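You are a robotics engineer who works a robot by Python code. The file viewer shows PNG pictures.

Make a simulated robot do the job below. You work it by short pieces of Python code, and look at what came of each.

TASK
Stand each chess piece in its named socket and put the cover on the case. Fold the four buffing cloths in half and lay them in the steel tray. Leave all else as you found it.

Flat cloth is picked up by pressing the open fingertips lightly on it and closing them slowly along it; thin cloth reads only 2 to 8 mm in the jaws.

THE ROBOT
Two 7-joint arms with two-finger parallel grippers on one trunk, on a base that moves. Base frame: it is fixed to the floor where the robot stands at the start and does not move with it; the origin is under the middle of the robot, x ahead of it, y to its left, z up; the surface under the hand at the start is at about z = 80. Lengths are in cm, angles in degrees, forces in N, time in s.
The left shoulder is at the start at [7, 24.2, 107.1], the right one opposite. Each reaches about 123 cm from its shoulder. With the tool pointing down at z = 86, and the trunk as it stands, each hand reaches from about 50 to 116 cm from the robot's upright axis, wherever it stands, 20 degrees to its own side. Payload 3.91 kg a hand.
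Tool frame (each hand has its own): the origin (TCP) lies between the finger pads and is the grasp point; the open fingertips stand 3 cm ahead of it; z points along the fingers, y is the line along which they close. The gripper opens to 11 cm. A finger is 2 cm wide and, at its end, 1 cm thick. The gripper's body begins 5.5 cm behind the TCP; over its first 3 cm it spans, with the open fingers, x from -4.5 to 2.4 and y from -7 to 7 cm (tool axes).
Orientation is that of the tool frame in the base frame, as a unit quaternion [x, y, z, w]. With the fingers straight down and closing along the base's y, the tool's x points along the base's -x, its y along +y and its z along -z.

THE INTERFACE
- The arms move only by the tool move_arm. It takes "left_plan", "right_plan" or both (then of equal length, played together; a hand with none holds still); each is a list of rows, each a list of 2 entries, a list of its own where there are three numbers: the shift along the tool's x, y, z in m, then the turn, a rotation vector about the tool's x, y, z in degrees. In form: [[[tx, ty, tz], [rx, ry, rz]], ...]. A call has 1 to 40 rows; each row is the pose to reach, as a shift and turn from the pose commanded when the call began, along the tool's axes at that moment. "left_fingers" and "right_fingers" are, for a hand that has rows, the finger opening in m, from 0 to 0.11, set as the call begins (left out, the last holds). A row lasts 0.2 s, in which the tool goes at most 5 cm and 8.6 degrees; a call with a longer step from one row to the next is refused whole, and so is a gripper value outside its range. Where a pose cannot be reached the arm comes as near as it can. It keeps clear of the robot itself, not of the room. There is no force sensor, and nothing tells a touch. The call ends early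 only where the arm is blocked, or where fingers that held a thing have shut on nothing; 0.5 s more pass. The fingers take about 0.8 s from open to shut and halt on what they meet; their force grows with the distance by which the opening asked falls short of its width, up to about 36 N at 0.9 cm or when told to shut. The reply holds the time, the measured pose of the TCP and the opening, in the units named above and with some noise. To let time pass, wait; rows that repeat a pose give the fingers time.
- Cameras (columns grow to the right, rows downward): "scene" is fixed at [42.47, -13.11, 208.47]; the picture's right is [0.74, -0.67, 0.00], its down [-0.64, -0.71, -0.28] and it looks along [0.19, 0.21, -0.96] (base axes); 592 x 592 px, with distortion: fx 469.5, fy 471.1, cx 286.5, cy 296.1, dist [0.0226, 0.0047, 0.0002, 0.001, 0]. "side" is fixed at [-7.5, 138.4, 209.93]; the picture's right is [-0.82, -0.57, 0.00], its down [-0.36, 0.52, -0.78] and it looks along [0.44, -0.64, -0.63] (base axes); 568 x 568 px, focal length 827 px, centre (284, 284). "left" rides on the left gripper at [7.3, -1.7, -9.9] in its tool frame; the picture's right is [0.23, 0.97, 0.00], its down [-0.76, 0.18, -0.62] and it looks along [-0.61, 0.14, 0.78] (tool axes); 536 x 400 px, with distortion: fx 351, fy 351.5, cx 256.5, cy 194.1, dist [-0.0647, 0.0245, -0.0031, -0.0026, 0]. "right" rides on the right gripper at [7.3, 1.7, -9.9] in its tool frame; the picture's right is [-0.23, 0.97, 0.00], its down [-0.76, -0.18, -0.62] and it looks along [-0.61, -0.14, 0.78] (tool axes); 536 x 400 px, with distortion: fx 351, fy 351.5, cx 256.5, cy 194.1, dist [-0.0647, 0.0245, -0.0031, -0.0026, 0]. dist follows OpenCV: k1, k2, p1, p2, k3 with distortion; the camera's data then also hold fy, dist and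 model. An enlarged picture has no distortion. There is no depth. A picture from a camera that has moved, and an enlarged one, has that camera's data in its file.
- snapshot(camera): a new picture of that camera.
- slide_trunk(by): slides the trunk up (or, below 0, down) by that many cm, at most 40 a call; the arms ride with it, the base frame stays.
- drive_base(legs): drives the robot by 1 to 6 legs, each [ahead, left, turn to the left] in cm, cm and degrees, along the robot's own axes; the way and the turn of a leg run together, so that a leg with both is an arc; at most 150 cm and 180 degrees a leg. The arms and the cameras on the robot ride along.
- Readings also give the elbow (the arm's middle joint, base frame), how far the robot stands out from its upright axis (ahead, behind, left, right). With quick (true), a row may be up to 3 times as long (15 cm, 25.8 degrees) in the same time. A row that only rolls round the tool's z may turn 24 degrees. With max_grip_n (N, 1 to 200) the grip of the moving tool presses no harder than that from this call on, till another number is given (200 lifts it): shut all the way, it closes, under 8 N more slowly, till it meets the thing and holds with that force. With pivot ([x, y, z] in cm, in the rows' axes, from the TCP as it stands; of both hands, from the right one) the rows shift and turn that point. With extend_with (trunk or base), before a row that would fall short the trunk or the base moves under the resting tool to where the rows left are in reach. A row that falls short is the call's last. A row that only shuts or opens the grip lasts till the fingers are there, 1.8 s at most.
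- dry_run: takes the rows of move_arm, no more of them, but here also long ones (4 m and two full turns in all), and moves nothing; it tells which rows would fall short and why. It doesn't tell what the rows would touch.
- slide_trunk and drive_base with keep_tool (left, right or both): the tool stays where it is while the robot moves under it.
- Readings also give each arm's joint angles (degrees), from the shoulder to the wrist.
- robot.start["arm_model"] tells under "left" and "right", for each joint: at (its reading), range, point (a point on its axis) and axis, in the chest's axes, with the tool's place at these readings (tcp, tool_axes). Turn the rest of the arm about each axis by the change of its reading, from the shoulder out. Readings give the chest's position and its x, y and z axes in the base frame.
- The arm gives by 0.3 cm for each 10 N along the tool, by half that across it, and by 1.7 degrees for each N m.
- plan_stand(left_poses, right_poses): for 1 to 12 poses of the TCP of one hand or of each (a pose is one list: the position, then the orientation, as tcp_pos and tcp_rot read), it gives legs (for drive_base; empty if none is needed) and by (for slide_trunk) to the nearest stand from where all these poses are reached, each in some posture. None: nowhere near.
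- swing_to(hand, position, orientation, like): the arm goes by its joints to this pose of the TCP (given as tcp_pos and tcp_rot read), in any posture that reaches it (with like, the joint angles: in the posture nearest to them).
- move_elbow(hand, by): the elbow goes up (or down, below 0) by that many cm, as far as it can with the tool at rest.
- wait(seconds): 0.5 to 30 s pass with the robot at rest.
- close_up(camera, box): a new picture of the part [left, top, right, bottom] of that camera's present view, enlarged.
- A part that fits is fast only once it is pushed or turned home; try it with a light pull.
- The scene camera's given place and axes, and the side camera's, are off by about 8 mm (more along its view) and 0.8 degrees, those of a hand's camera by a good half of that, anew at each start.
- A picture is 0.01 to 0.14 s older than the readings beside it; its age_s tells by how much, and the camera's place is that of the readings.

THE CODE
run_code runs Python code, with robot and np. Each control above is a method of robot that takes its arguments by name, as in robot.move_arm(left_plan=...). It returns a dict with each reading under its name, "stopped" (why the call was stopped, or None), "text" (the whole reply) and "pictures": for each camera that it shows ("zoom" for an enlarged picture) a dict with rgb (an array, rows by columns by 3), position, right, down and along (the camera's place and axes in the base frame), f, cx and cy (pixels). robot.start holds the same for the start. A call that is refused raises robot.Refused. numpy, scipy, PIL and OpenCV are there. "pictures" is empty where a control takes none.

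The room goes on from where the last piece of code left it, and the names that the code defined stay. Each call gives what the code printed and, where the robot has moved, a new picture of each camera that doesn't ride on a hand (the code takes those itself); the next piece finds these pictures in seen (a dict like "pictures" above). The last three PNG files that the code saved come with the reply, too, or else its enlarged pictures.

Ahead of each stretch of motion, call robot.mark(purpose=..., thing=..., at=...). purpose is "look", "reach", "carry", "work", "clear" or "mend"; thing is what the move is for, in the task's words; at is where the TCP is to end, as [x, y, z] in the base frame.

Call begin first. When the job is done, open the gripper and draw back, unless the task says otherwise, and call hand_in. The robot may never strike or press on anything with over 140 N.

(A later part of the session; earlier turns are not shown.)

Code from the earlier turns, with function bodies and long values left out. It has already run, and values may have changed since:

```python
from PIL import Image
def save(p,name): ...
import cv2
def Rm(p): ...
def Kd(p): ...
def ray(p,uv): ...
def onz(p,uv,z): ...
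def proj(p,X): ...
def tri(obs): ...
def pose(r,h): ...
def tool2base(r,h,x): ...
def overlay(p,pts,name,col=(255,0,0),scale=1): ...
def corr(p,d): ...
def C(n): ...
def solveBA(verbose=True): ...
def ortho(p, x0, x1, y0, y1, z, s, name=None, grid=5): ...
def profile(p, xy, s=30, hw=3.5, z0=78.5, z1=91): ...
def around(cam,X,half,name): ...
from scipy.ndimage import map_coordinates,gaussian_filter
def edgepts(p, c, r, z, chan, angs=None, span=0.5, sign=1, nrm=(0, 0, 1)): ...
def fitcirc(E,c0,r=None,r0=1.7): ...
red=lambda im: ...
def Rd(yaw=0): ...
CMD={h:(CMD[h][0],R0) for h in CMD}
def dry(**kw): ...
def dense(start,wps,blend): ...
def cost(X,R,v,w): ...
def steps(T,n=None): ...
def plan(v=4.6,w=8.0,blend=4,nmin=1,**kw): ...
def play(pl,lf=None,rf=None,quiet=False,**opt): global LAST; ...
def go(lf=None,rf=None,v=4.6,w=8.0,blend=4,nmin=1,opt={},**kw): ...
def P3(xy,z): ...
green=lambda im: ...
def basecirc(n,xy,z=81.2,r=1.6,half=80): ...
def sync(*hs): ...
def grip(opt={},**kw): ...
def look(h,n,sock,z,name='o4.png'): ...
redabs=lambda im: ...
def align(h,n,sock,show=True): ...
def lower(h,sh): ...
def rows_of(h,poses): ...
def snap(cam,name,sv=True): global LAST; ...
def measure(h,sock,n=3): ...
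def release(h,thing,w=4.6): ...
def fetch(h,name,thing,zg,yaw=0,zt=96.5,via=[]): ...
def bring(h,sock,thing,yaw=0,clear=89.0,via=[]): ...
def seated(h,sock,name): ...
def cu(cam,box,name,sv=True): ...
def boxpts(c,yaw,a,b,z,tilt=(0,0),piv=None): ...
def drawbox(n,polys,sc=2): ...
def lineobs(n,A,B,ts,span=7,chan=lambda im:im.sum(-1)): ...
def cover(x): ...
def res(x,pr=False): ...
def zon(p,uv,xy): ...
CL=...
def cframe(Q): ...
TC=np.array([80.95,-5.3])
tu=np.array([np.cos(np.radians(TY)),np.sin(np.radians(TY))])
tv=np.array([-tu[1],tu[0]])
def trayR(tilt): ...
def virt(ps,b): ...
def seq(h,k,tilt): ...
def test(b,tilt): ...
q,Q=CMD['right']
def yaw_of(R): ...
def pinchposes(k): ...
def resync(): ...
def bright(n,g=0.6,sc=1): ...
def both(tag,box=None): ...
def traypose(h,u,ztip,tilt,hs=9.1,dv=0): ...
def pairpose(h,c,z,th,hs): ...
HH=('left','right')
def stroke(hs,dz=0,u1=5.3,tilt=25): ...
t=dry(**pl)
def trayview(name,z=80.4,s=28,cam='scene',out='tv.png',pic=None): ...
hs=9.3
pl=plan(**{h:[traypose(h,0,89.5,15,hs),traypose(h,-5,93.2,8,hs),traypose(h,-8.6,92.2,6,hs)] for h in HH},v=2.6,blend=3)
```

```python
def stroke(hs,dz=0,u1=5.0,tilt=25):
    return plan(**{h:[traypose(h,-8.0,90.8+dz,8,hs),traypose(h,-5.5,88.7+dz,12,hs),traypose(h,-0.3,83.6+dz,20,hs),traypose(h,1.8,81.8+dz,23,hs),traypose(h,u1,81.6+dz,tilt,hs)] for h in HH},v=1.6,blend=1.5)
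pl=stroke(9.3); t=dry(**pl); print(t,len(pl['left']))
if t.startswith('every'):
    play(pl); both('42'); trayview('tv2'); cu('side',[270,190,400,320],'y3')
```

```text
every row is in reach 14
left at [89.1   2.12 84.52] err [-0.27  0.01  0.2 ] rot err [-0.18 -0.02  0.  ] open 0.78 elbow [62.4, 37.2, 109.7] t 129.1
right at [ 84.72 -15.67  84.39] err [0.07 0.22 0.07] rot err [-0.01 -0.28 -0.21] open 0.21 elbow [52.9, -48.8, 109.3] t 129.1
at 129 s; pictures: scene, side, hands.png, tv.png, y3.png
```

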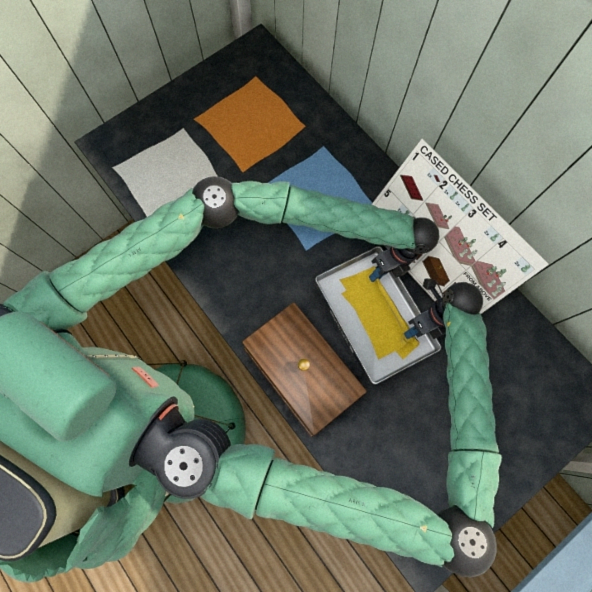

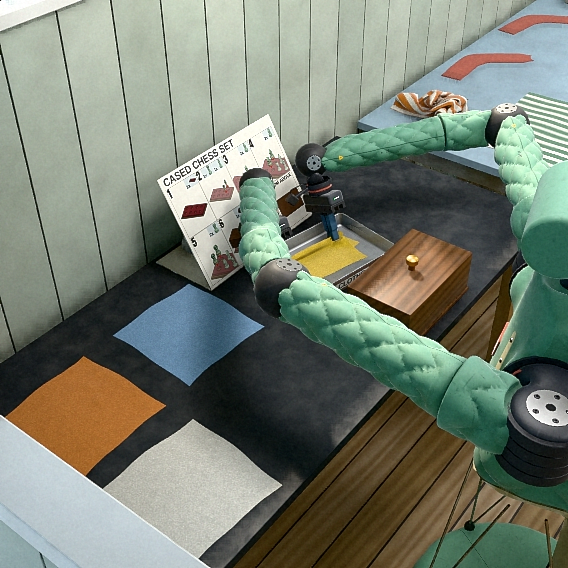

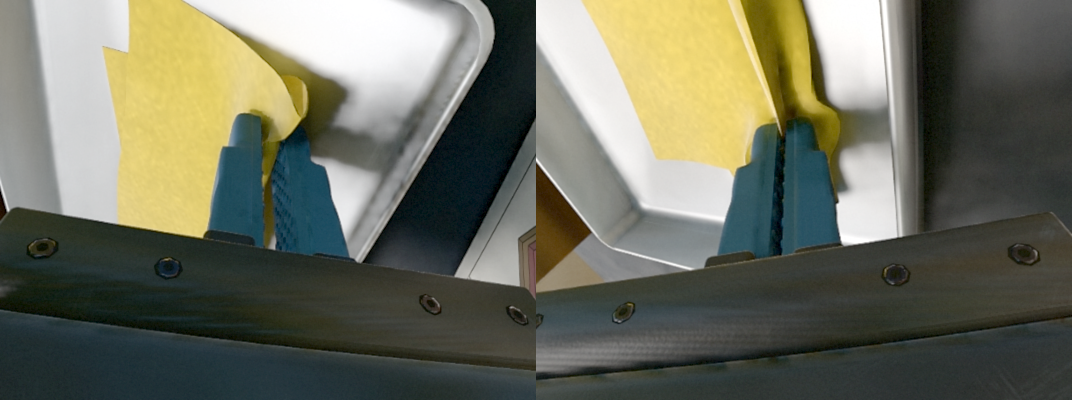

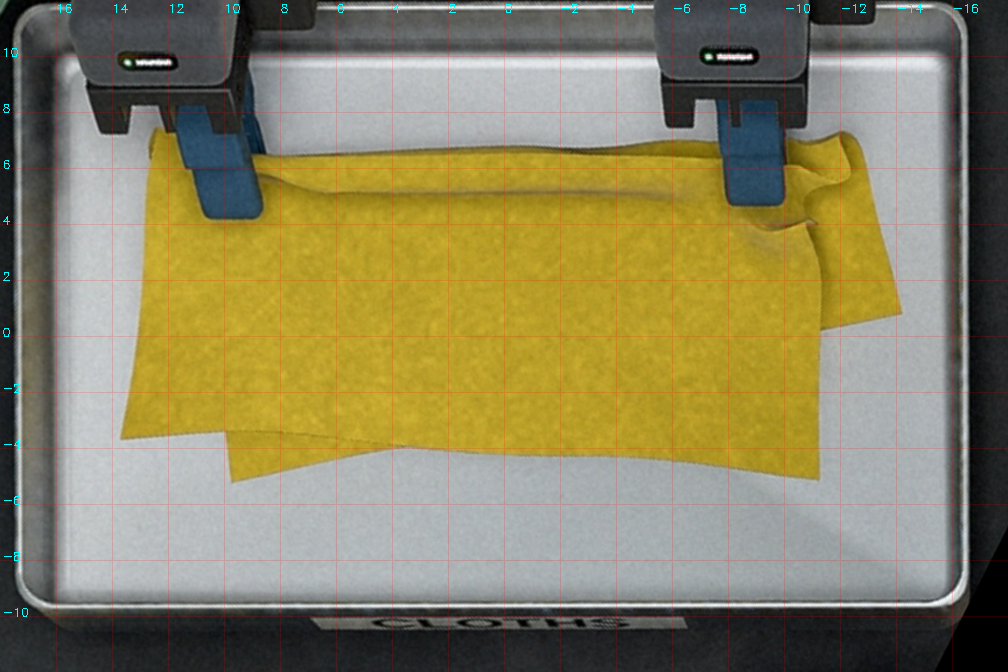

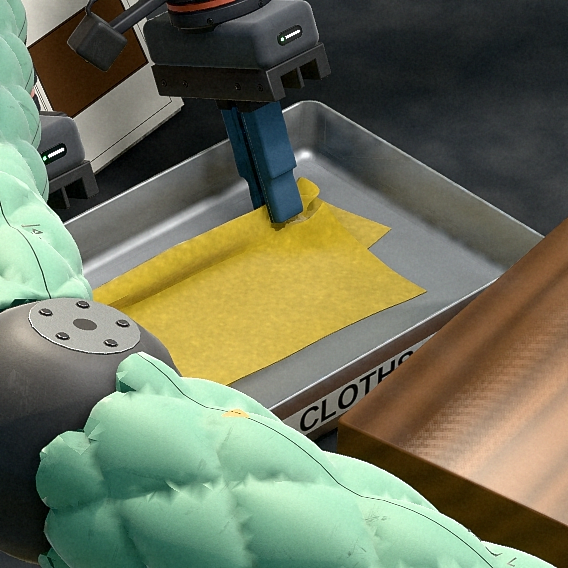

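```python
cu('scene',[375,315,430,370],'y4'); cu('right',[150,0,350,220],'R43',False); cu('left',[170,0,370,200],'L43',False); Image.fromarray(np.hstack([bright('L43',1.3),bright('R43',1.3)])).save('hands.png')
import matplotlib; matplotlib.use('Agg'); import matplotlib.pyplot as plt
fig,ax=plt.subplots(4,2,figsize=(13,10))
def edgeprof(p,A,B,chan,z=79.95):
    L=np.linalg.norm(B-A); d=(B-A)/L; n=np.array([-d[1],d[0]]); img=gaussian_filter(chan(p['rgb'].astype(float)),.7)
    ts=np.arange(0.3,L-.3,0.1); ss=np.linspace(-1.5,1.5,301); o=[]
    for t in ts:
        uv=proj(p,np.c_[A+t*d+ss[:,None]*n,np.full(301,z)]); v=map_coordinates(img,[uv[:,1],uv[:,0]],order=1); g=np.abs(np.gradient(gaussian_filter(v,4)))
        i=np.argmax(g); w=g[max(i-12,0):i+13]; o.append((w*ss[max(i-12,0):i+13]).sum()/w.sum())
    return ts,np.array(o)
cu('scene',[190,68,310,180],'orz',False); cu('side',[0,345,175,490],'orz2',False)
Q=CL['orange']
for i in range(4):
    t,o=edgeprof(C('orz'),Q[i],Q[(i+1)%4],lambda im:im[...,0]); ax[i,0].plot(t,o); ax[i,1].plot(t,np.gradient(gaussian_filter(o,2.5),t)); ax[i,1].grid()
plt.savefig('plot.png',dpi=80)
```

```text
Traceback (most recent call last):
  File "code61", line 3, in <module>
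    import matplotlib; matplotlib.use('Agg'); import matplotlib.pyplot as plt
    ^^^^^^^^^^^^^^^^^
ModuleNotFoundError: No module named 'matplotlib'
at 129 s; pictures: y4.png, hands.png
```

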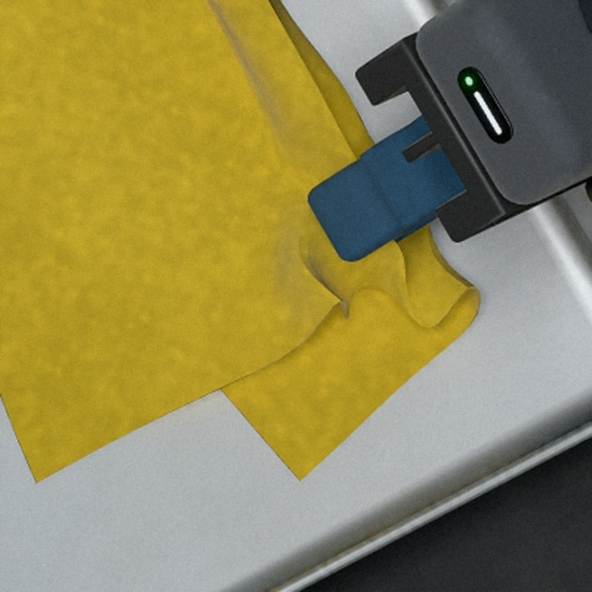

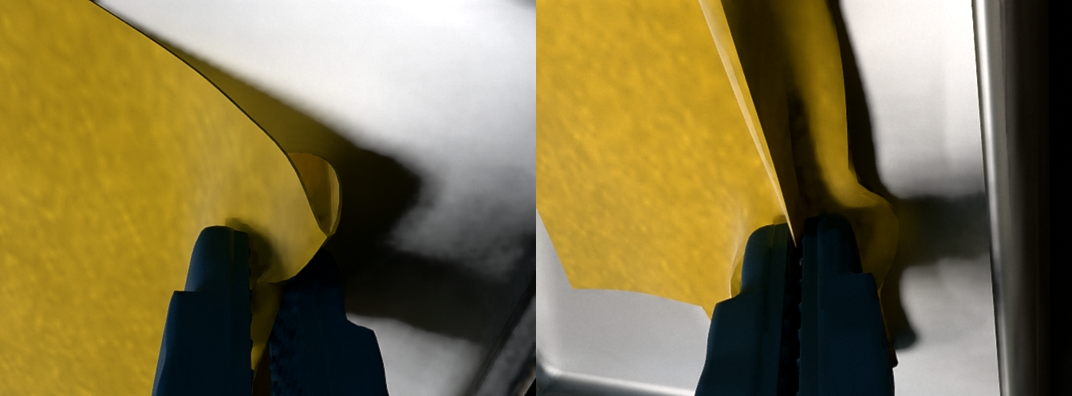

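```python
def edgeprof(p,A,B,chan,z=79.95):
    L=np.linalg.norm(B-A); d=(B-A)/L; n=np.array([-d[1],d[0]]); img=gaussian_filter(chan(p['rgb'].astype(float)),.7)
    ts=np.arange(0.3,L-.3,0.1); ss=np.linspace(-1.5,1.5,301); o=[]
    for t in ts:
        uv=proj(p,np.c_[A+t*d+ss[:,None]*n,np.full(301,z)]); v=map_coordinates(img,[uv[:,1],uv[:,0]],order=1); g=np.abs(np.gradient(gaussian_filter(v,4)))
        i=np.argmax(g); w=g[max(i-12,0):i+13]; o.append((w*ss[max(i-12,0):i+13]).sum()/w.sum())
    return ts,np.array(o)
cu('scene',[190,68,310,180],'orz',False)
im=np.full((1000,1060,3),255,np.uint8); Q=CL['orange']
for t in range(0,26): cv2.line(im,(20+t*40,0),(20+t*40,1000),(220,220,220),1); cv2.putText(im,str(t),(15+t*40,12),0,.4,(0,0,0),1)
for i in range(4):
    t,o=edgeprof(C('orz'),Q[i],Q[(i+1)%4],lambda im:im[...,0]); g=np.gradient(gaussian_filter(o,2.5),t)
    cv2.polylines(im,[np.c_[20+t*40,125+250*i-o*150].astype(np.int32)],False,(0,0,255)); cv2.polylines(im,[np.c_[20+t*40,125+250*i-g*500].astype(np.int32)],False,(255,0,0))
Image.fromarray(im).save('plot.png')
```

```text
at 129 s; pictures: plot.png
```

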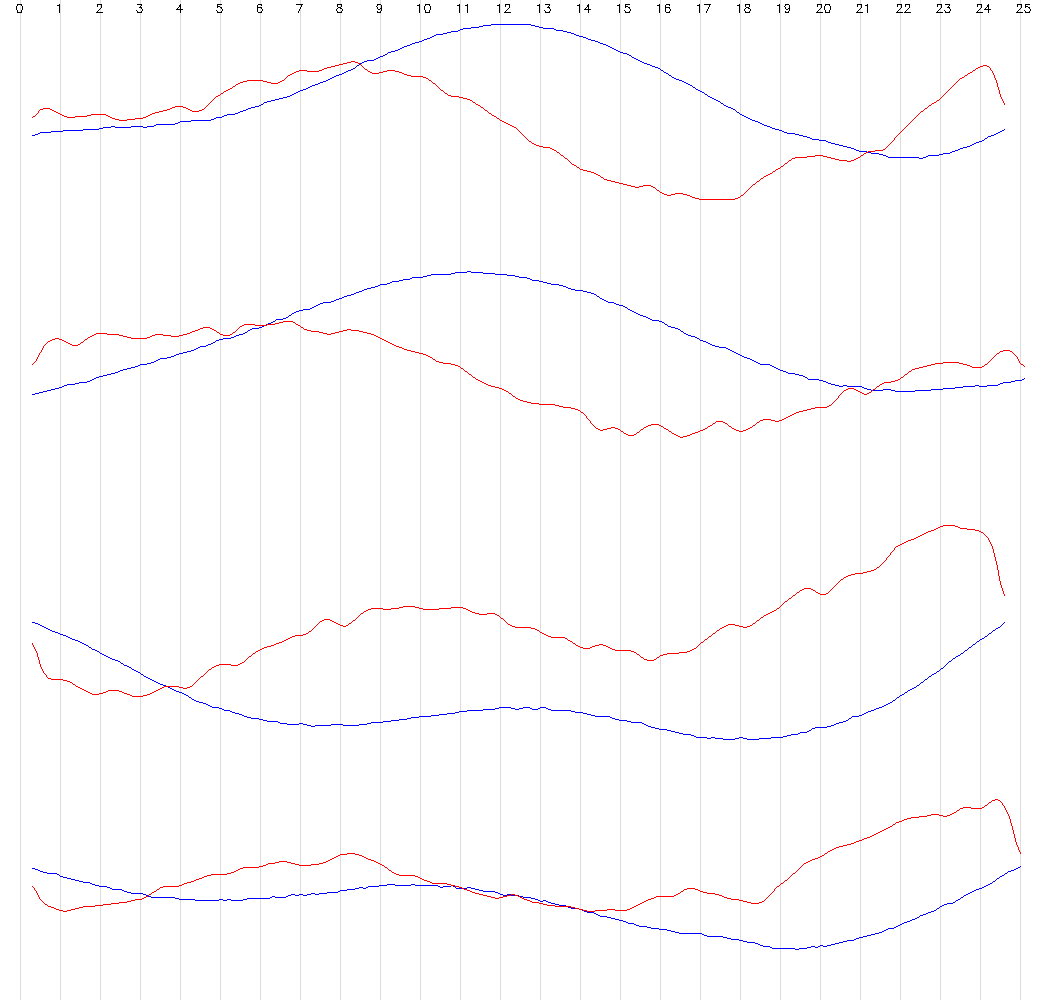

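```python
robot.mark(purpose="mend",thing="yellow buffing cloth (let go of the tucked end)",at=list(map(float,traypose('right',4.5,87.5,12,9.3)[0])))
play({'right':[traypose('right',5.0,81.9,25,9.3)]*2+[traypose('right',*a,9.3) for a in((5.3,82.6,25),(5.6,84,22),(5.4,86,17),(4.5,87.5,12))]},None,3.0)
both('44'); trayview('tv3'); cu('side',[270,190,400,320],'y3')
```

```text
right at [ 83.65 -15.41  90.48] err [0.1  0.19 0.05] rot err [-0.09 -0.2   0.08] open 2.99 elbow [50.0, -50.4, 109.9] t 130.8
at 131 s; pictures: scene, side, hands.png, tv.png, y3.png
```

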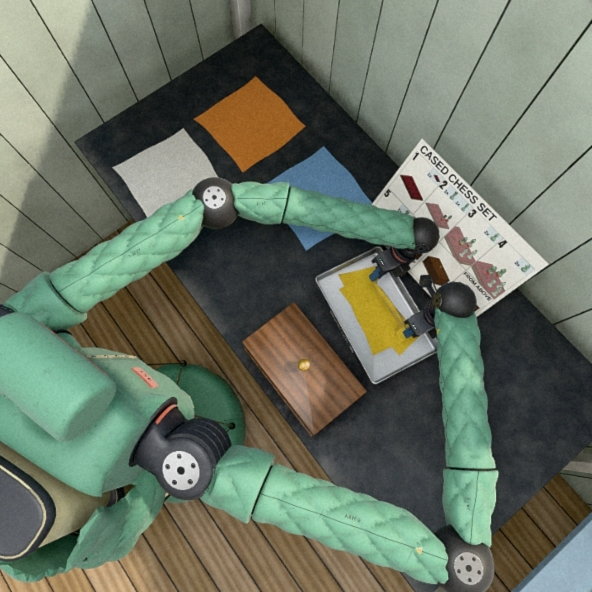

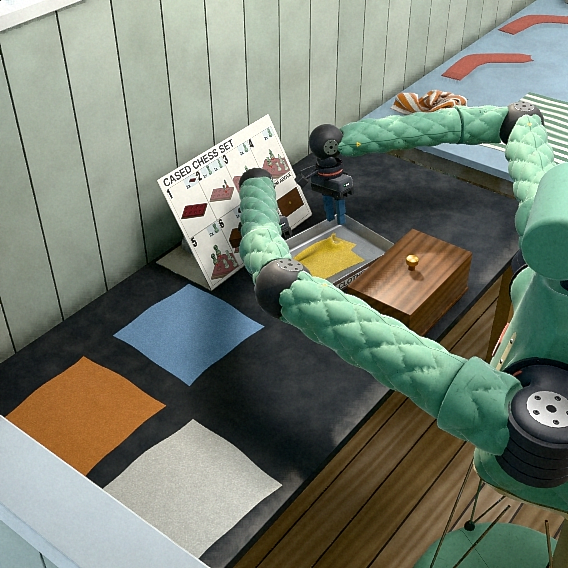

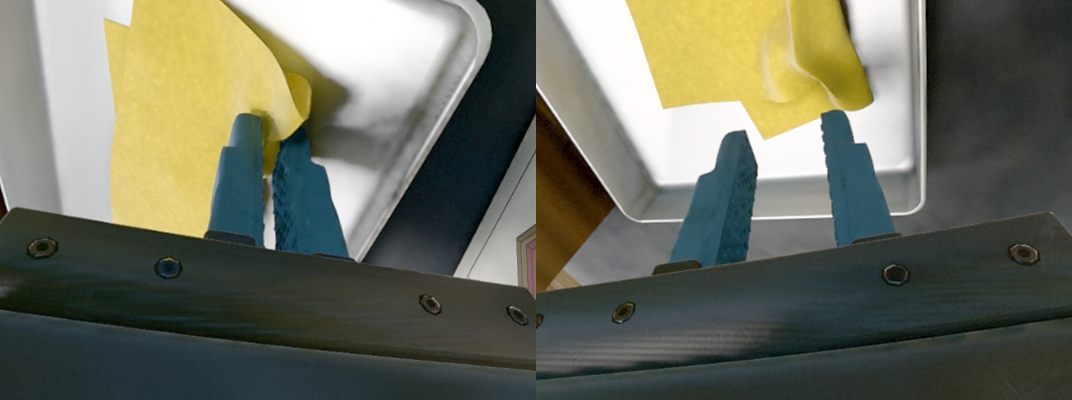

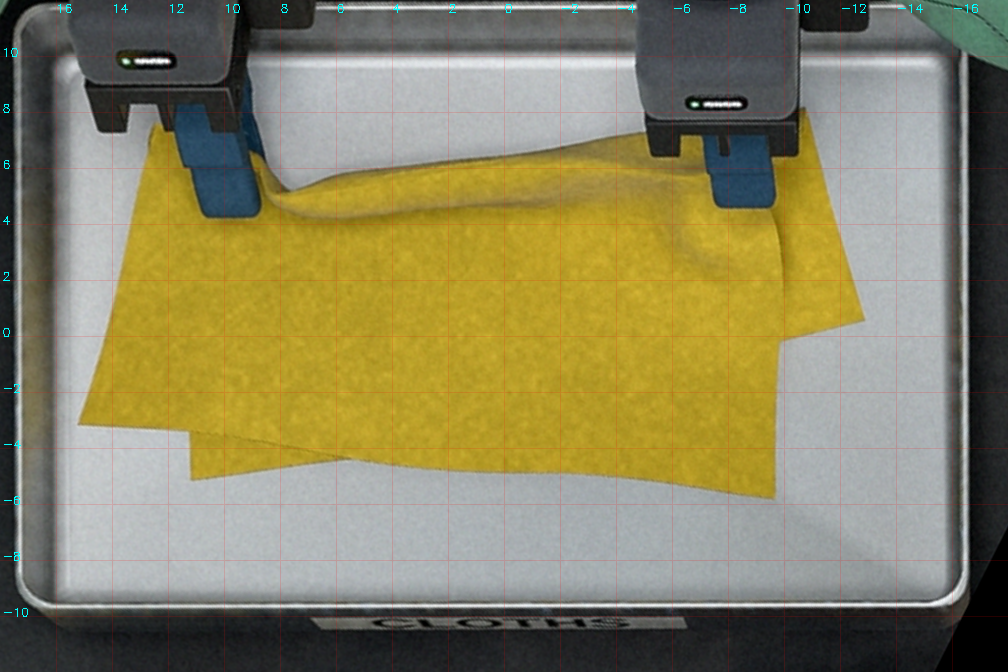

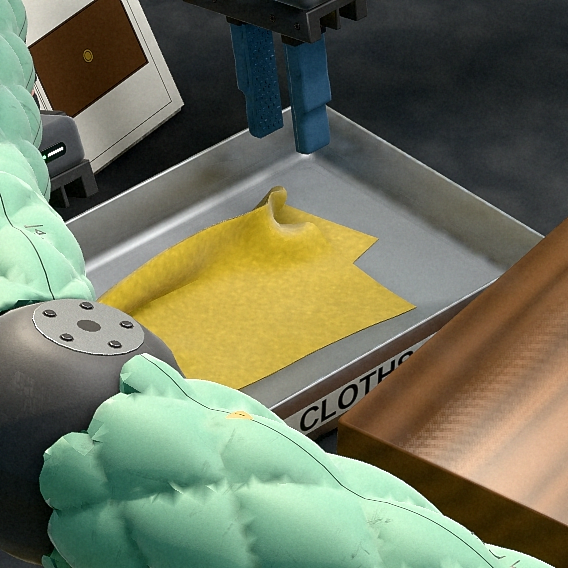

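```python
cu('right',[100,0,360,170],'R45'); cu('side',[305,220,375,280],'y5'); cu('scene',[365,305,430,370],'y4')
```

```text
at 131 s; pictures: R45.png, y5.png, y4.png
```

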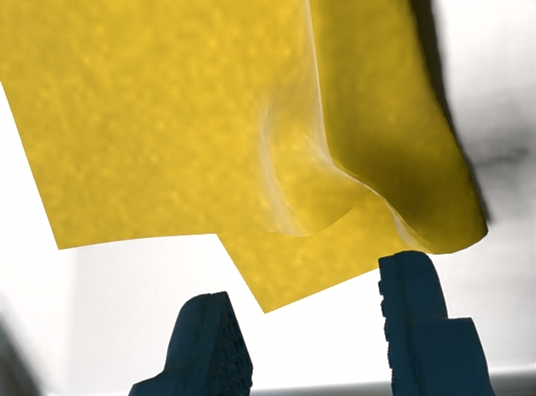

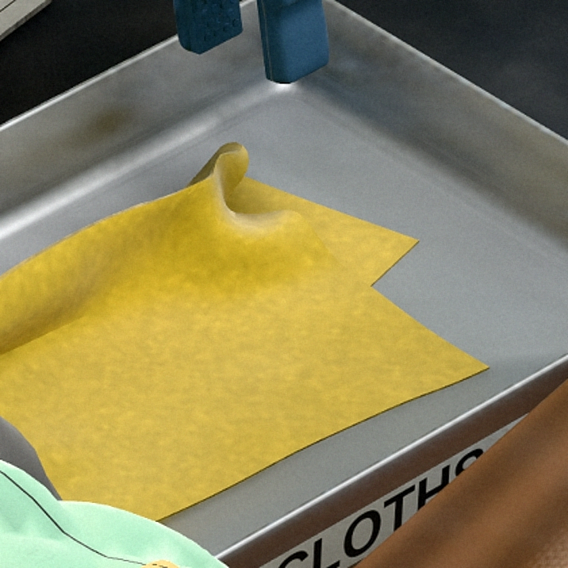

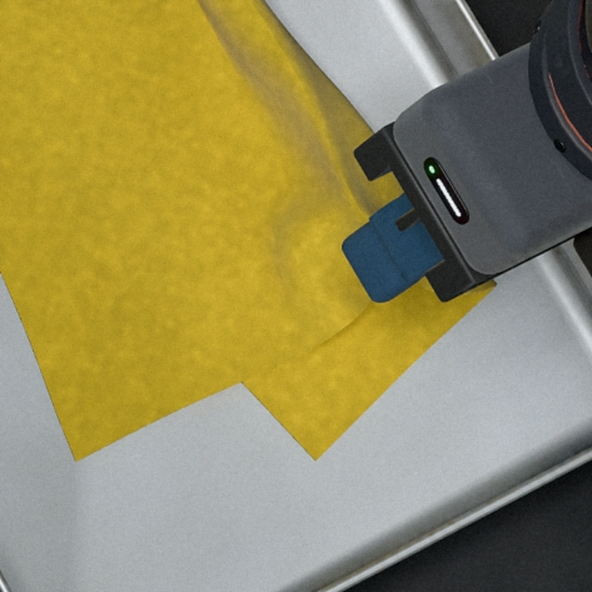

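```python
robot.mark(purpose="mend",thing="yellow buffing cloth (open it out to refold)",at=[65,26,114.5])
pl=plan(left=[(np.array([85,0,98]),trayR(10)),(np.array([82,3,114.5]),Rd(-102)),(np.array([73,22,114.5]),Rd(-96)),(np.array([65,26,114.5]),Rd(-92.2))],
        right=[(np.array([81,-18,98]),Rd(-104)),(np.array([77,-8,101]),Rd(-98)),(np.array([74,2,101]),Rd(-94))],v=3.6,blend=6)
t=dry(**pl); print(t,len(pl['left']),[round(float(np.linalg.norm((a[0]-b[0])[:2])),1) for a,b in zip(pl['left'],pl['right'])])
if t.startswith('every'):
    play(pl,None,7.0); both('46'); cu('scene',[150,150,350,350],'y2'); cu('side',[200,180,420,400],'y3')
```

```text
every row is in reach 18 [18.5, 18.4, 18.2, 18.0, 17.5, 16.9, 16.2, 15.4, 15.4, 16.4, 17.9, 19.5, 21.1, 22.6, 23.9, 24.7, 25.3, 25.6]
left at [ 64.75  26.25 114.52] err [-0.25  0.25  0.02] rot err [-0.01 -0.49 -0.39] open 0.73 elbow [45.9, 73.1, 132.2] t 134.8
right at [ 74.11   2.1  100.96] err [ 0.11  0.1  -0.04] rot err [-0.08  0.08 -0.13] open 6.99 elbow [57.0, -45.0, 115.8] t 134.8
at 137 s; pictures: scene, side, hands.png, y2.png, y3.png
```

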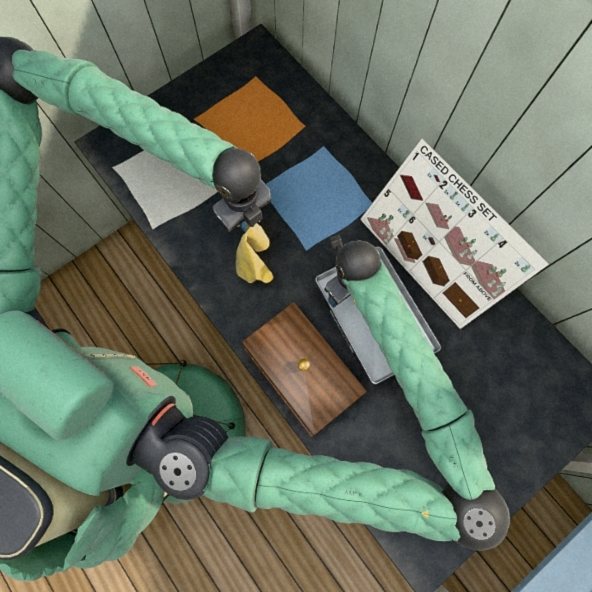

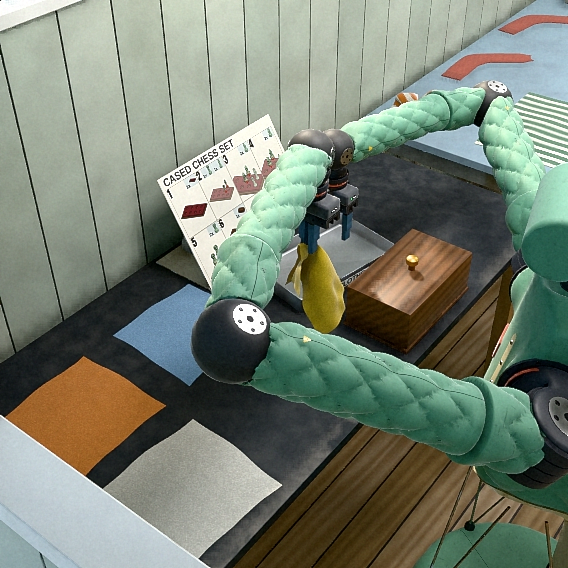

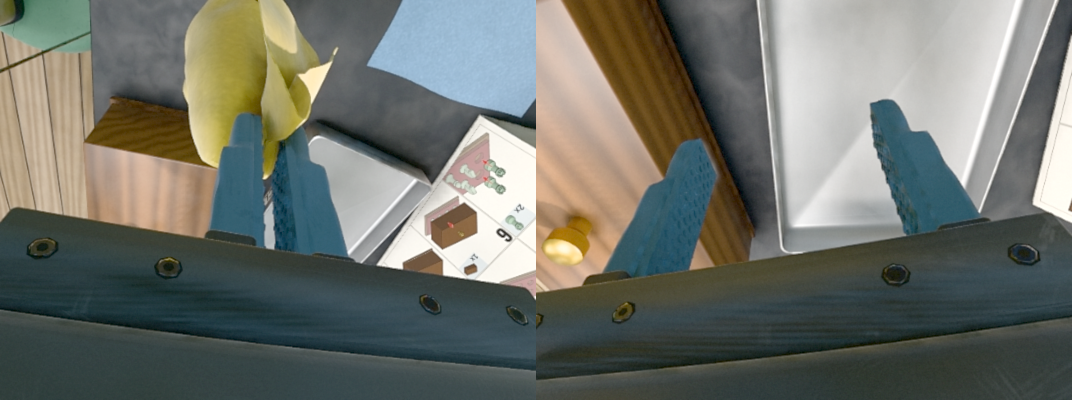

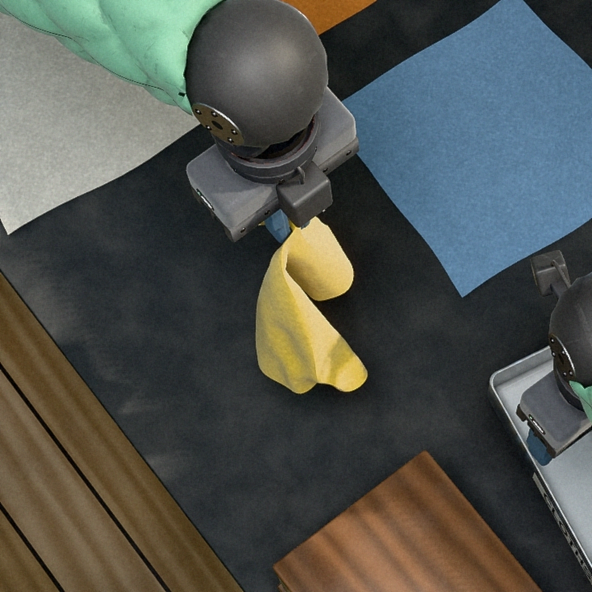

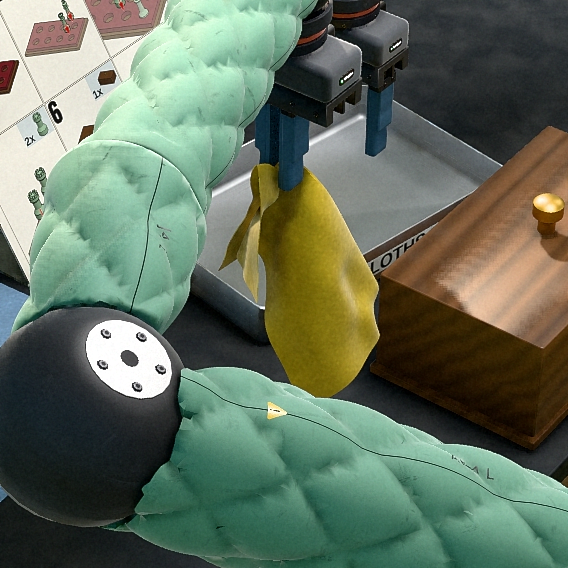

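```python
cu('scene',[220,205,300,295],'y4'); cu('side',[270,230,370,350],'y5'); cu('left',[160,0,360,200],'L47')
```

```text
at 138 s; pictures: y4.png, y5.png, L47.png
```

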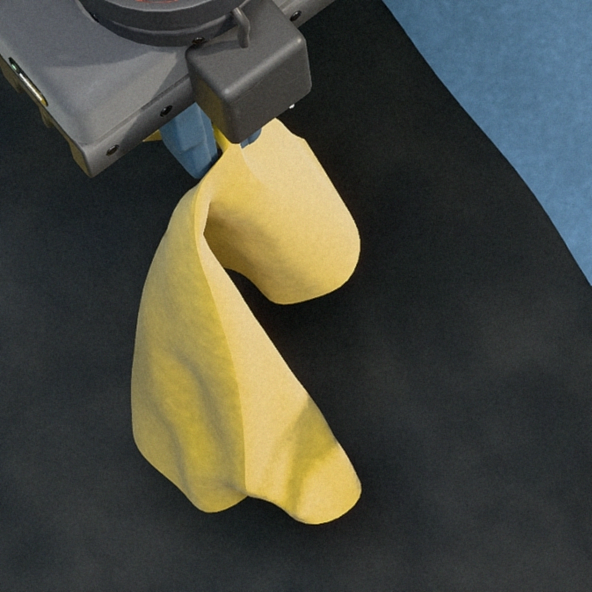

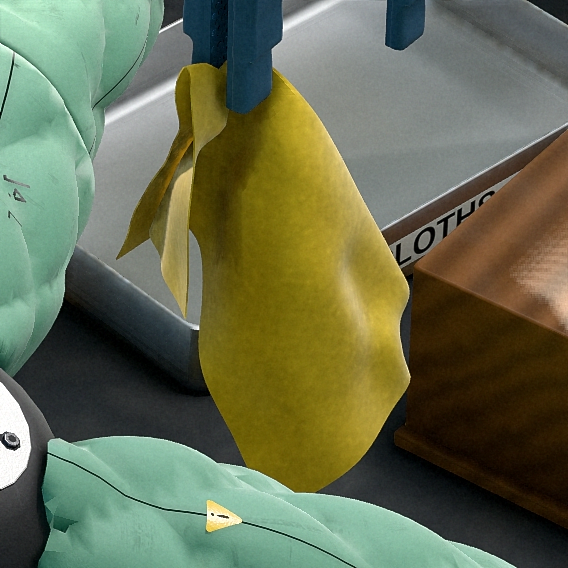

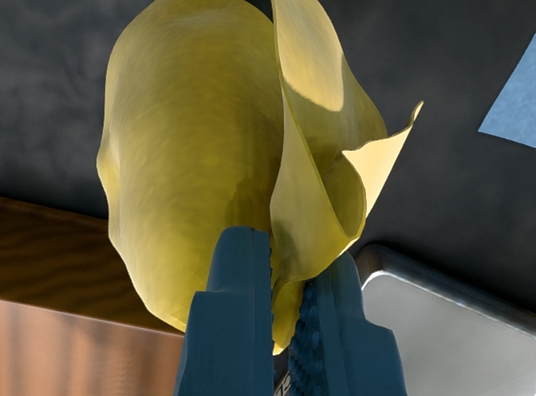

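```python
R=Rd(-92.2)
pl=plan(left=[(np.array([64.5,24.5,107.5]),R),(np.array([64,32.5,99]),R),(np.array([63.3,43,87.5]),R),(np.array([63,47,85]),R)],v=2.8,blend=3)
play(pl); both('48'); cu('scene',[160,170,330,340],'y2'); cu('side',[200,290,400,490],'y3')
```

```text
left at [62.93 47.13 85.06] err [-0.07  0.13  0.06] rot err [-0.09 -0.4  -0.55] open 0.73 elbow [36.4, 88.7, 115.3] t 141.5
at 141 s; pictures: scene, side, hands.png, y2.png, y3.png
```

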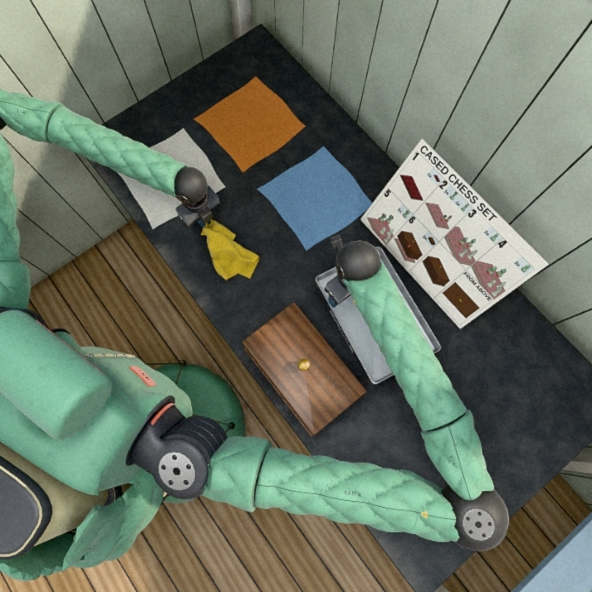

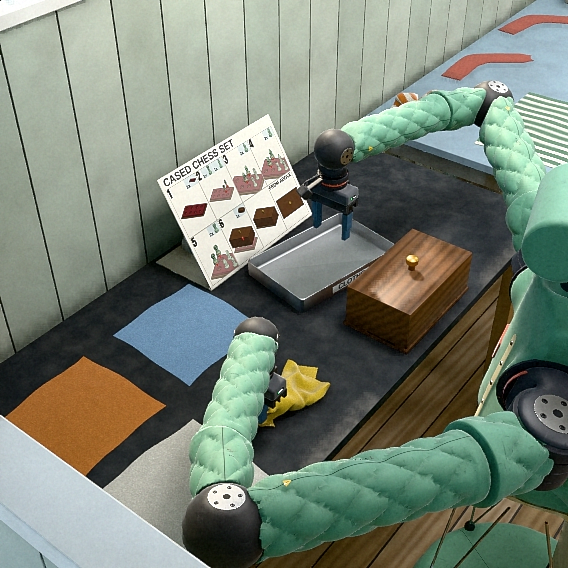

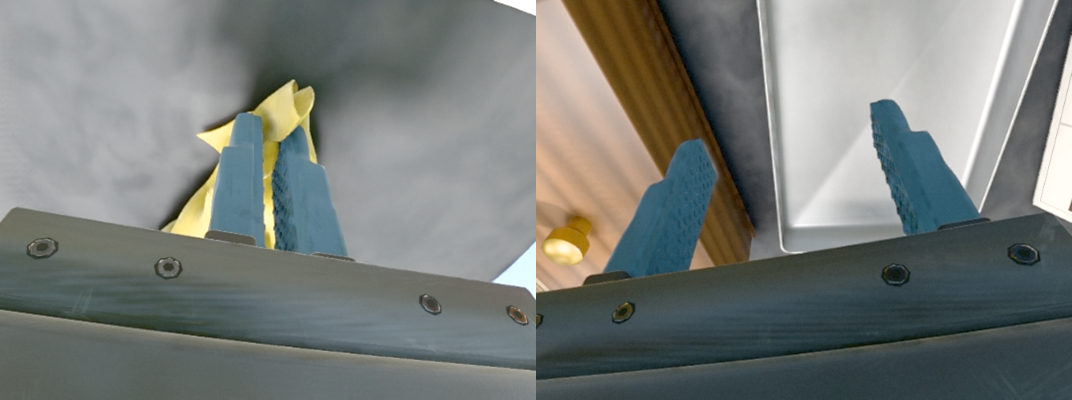

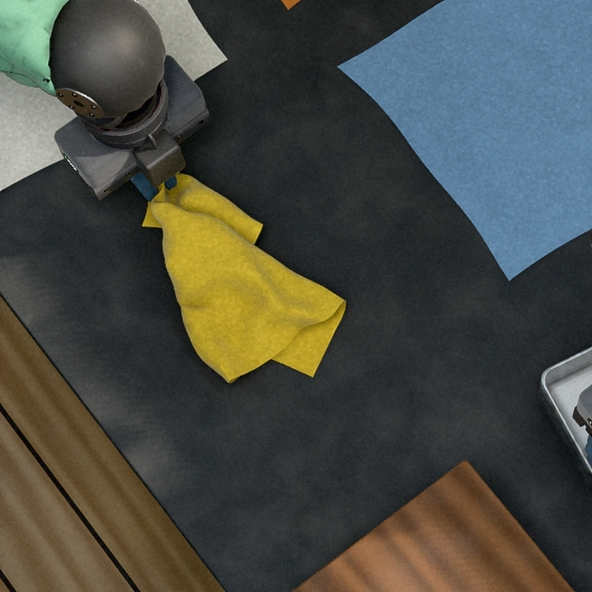

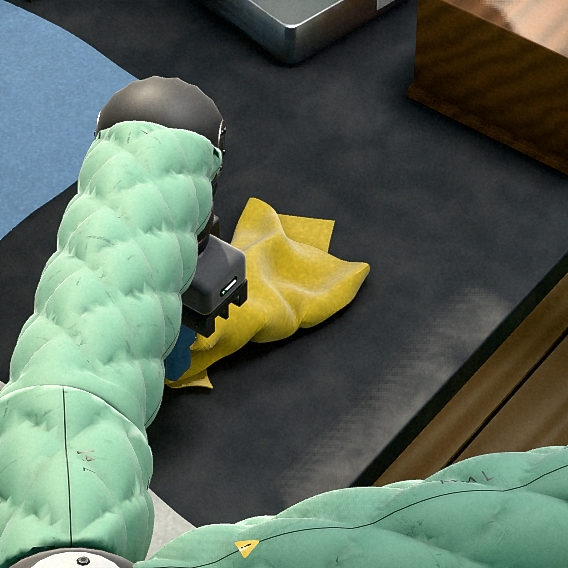

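```python
cu('scene',[190,210,270,290],'y4'); cu('side',[250,350,340,440],'y5'); cu('left',[150,50,350,250],'L49',False); Image.fromarray(bright('L49',1.0)).resize((1072,792),Image.BICUBIC).save('L49.png')
print(onz(C('y2'),[(313,377),(143,226),(346,300),(230,382),(272,359),(263,225)],80))
```

```text
[[62.11 26.12 80.  ]
 [60.04 45.98 80.  ]
 [68.55 29.45 80.  ]
 [56.71 30.33 80.  ]
 [60.58 29.57 80.  ]
 [67.71 39.29 80.  ]]
at 141 s; pictures: y4.png, y5.png, L49.png
```

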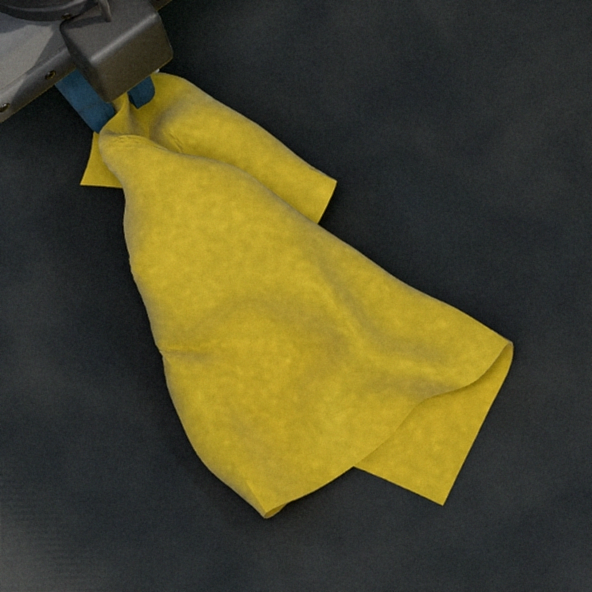

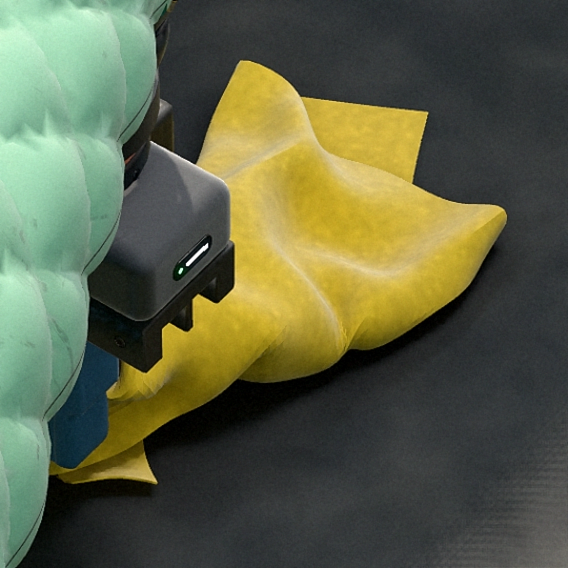

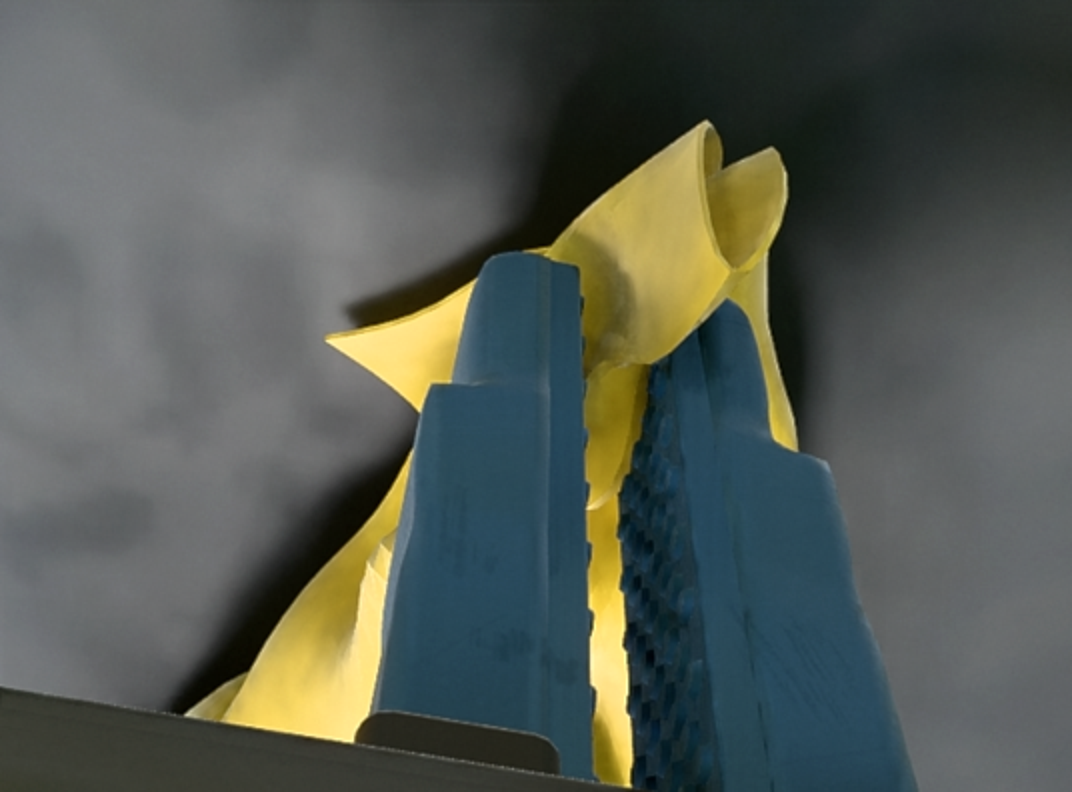

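```python
print(tri([(C('y4'),(513,343)),(C('y5'),(243,61))]),tri([(C('y4'),(444,505)),(C('y5'),(428,112))]),tri([(C('y4'),(266,516)),(C('y5'),(505,210))]),tri([(C('y4'),(425,400)),(C('y5'),(298,95))]))
robot.mark(purpose="mend",thing="yellow buffing cloth (take a corner)",at=[64.7,27.5,83])
R=Rd(-63)
pl=plan(right=[(np.array([68,22,99]),Rd(-72)),(np.array([64.7,27.5,89]),R)],v=4,blend=6)
t=dry(**pl); print(t)
if t.startswith('every'):
    play(pl,None,4.6); cu('right',[130,0,390,200],'R50'); ortho(C('R50'),58,72,21,35,80.1,50,'o8.png',1)
```

```text
(array([68.15, 28.94, 81.39]), array([0.06, 0.06])) (array([62.13, 26.14, 79.89]), array([0.02, 0.02])) (array([56.55, 29.91, 81.35]), array([0.03, 0.03])) (array([64.65, 29.55, 81.79]), array([0.61, 0.61]))
every row is in reach
right at [64.71 27.72 89.02] err [0.01 0.22 0.02] rot err [-0.16 -0.04 -0.03] open 4.6 elbow [73.7, -20.7, 117.9] t 144.5
at 145 s; pictures: scene, side, R50.png, o8.png
```

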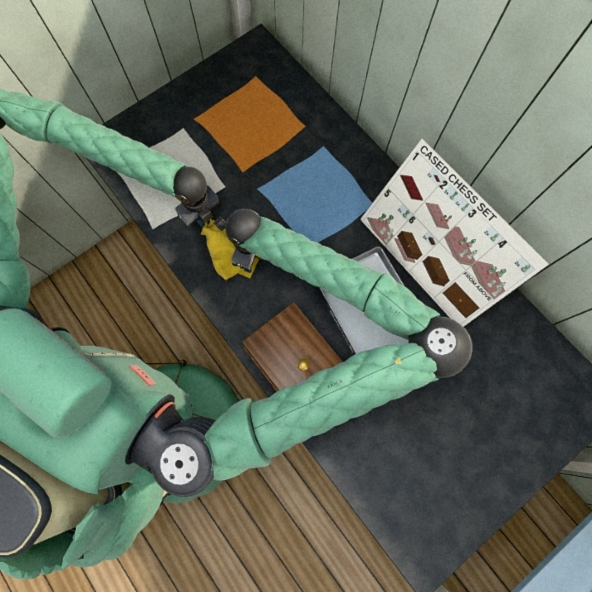

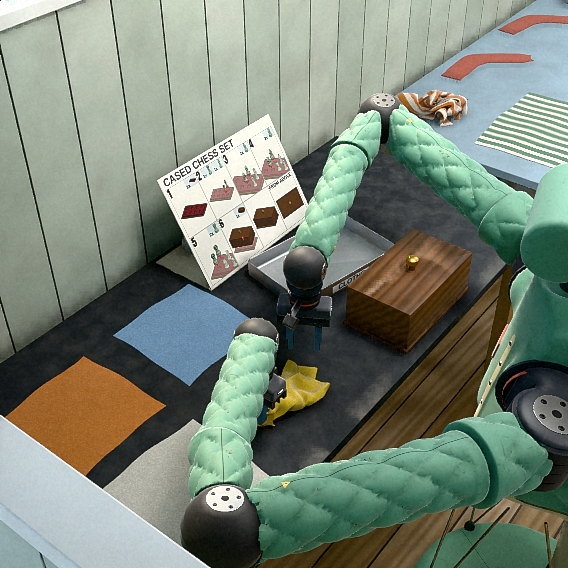

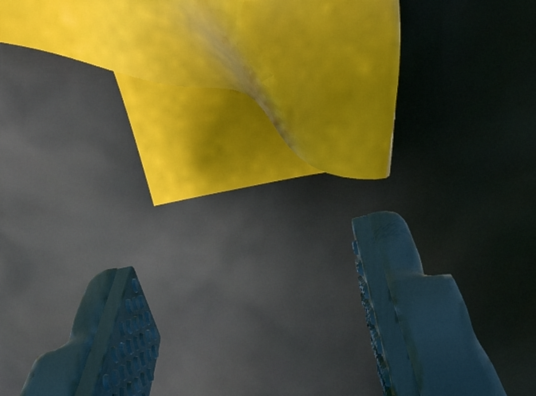

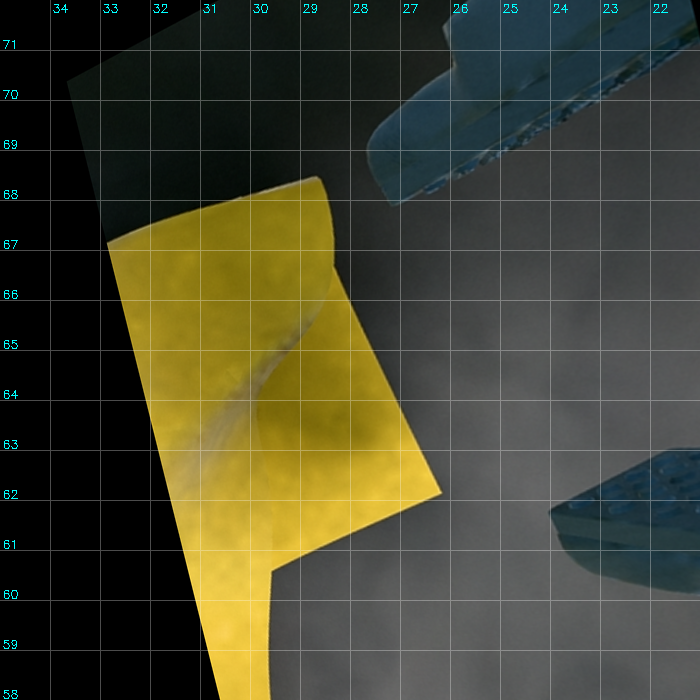

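```python
def press(tg,zp=82.92,zs=(85,83.8,83.25)):
    # tg: hand -> (xy,R); comes down slowly and leaves a light press
    pl={h:[(P3(xy,z),R) for z in (*zs,zp+0.1,zp)] for h,(xy,R) in tg.items()}
    r=play(pl)
    if r['stopped']:
        for h in tg: CMD[h]=(pose(r,h)[0],CMD[h][1])
    return r
def pinch(hs_,n=8,force=25,dz=0):
    pl={h:[(CMD[h][0]-[0,0,dz],CMD[h][1])]*n for h in hs_}
    return play(pl,0 if 'left' in hs_ else None,0 if 'right' in hs_ else None,max_grip_n=force)
r=press({'right':((64.65,27.55),Rd(-63))},zs=(87.5,85.2,83.8,83.25))
pinch(['right'],dz=0.2 if r['stopped'] else 0)
cu('right',[130,0,390,200],'R51'); cu('side',[250,320,360,440],'y5')
```

```text
right at [64.66 27.7  83.17] err [0.01 0.15 0.25] rot err [-0.06 -0.1  -0.03] open 4.6 elbow [74.5, -20.0, 114.9] t 145.8
right at [64.75 27.72 83.18] err [0.1  0.17 0.26] rot err [ 0.06  0.1  -0.09] open 0.0 elbow [74.5, -20.1, 114.8] t 152.4
at 152 s; pictures: scene, side, R51.png, y5.png
```

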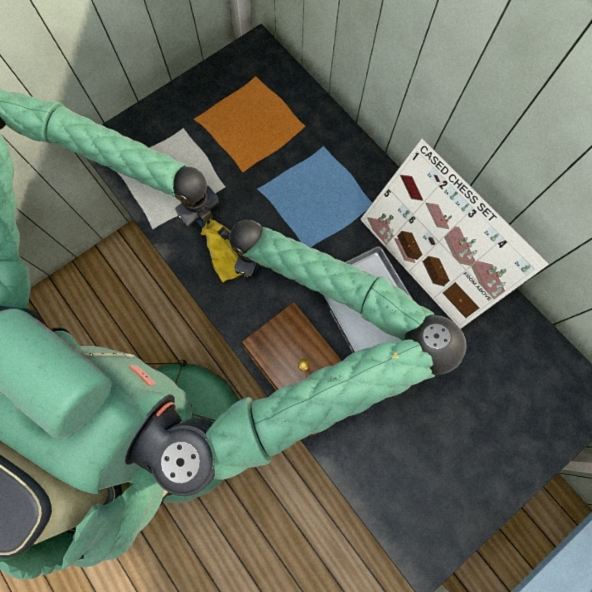

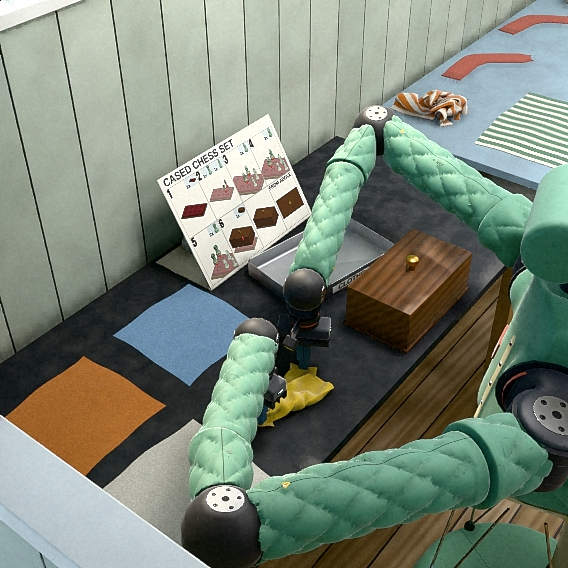

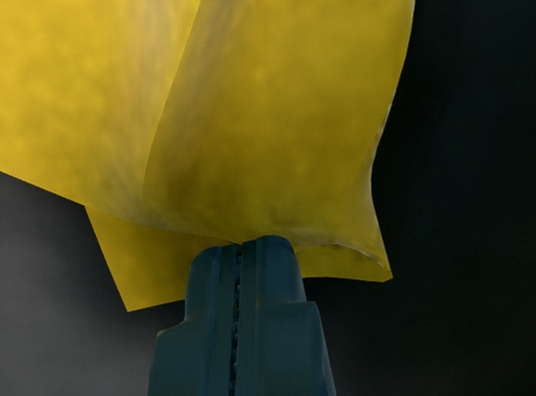

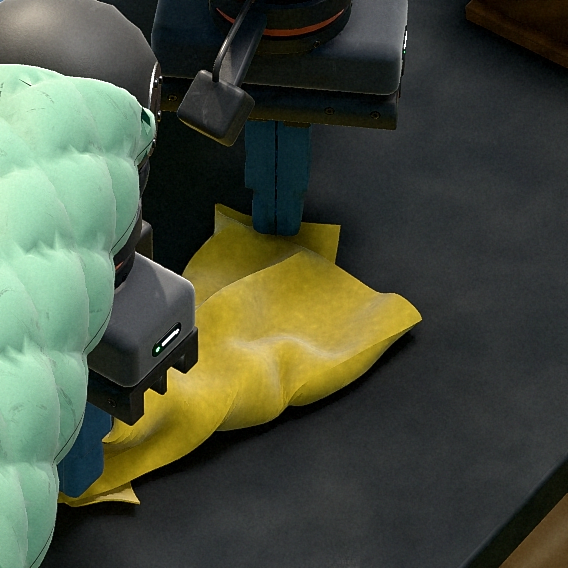

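```python
A=onz(C('R51'),(128,311),79.95); B=tri([(C('R51'),(392,279)),(C('y5'),(215,204))]); Cc=tri([(C('R51'),(143,205)),(C('y5'),(303,251))]); print(A,B,Cc)
print(tri([(C('R51'),(200,0)),(C('y5'),(255,272))]))
print('finger side',onz(C('R51'),[(240,243),(300,245),(340,245)],80.3))
snap('right','R52'); cu('scene',[195,215,275,295],'y4')
```

```text
[62.27 26.22 79.95] (array([67.72, 28.61, 80.25]), array([0.06, 0.06])) (array([62.35, 29.26, 80.74]), array([0.07, 0.07]))
(array([62.7 , 33.04, 82.25]), array([0.11, 0.11]))
finger side [[64.33 28.65 80.3 ]
 [65.54 28.9  80.3 ]
 [66.34 29.1  80.3 ]]
at 152 s; pictures: R52.png, y4.png
```

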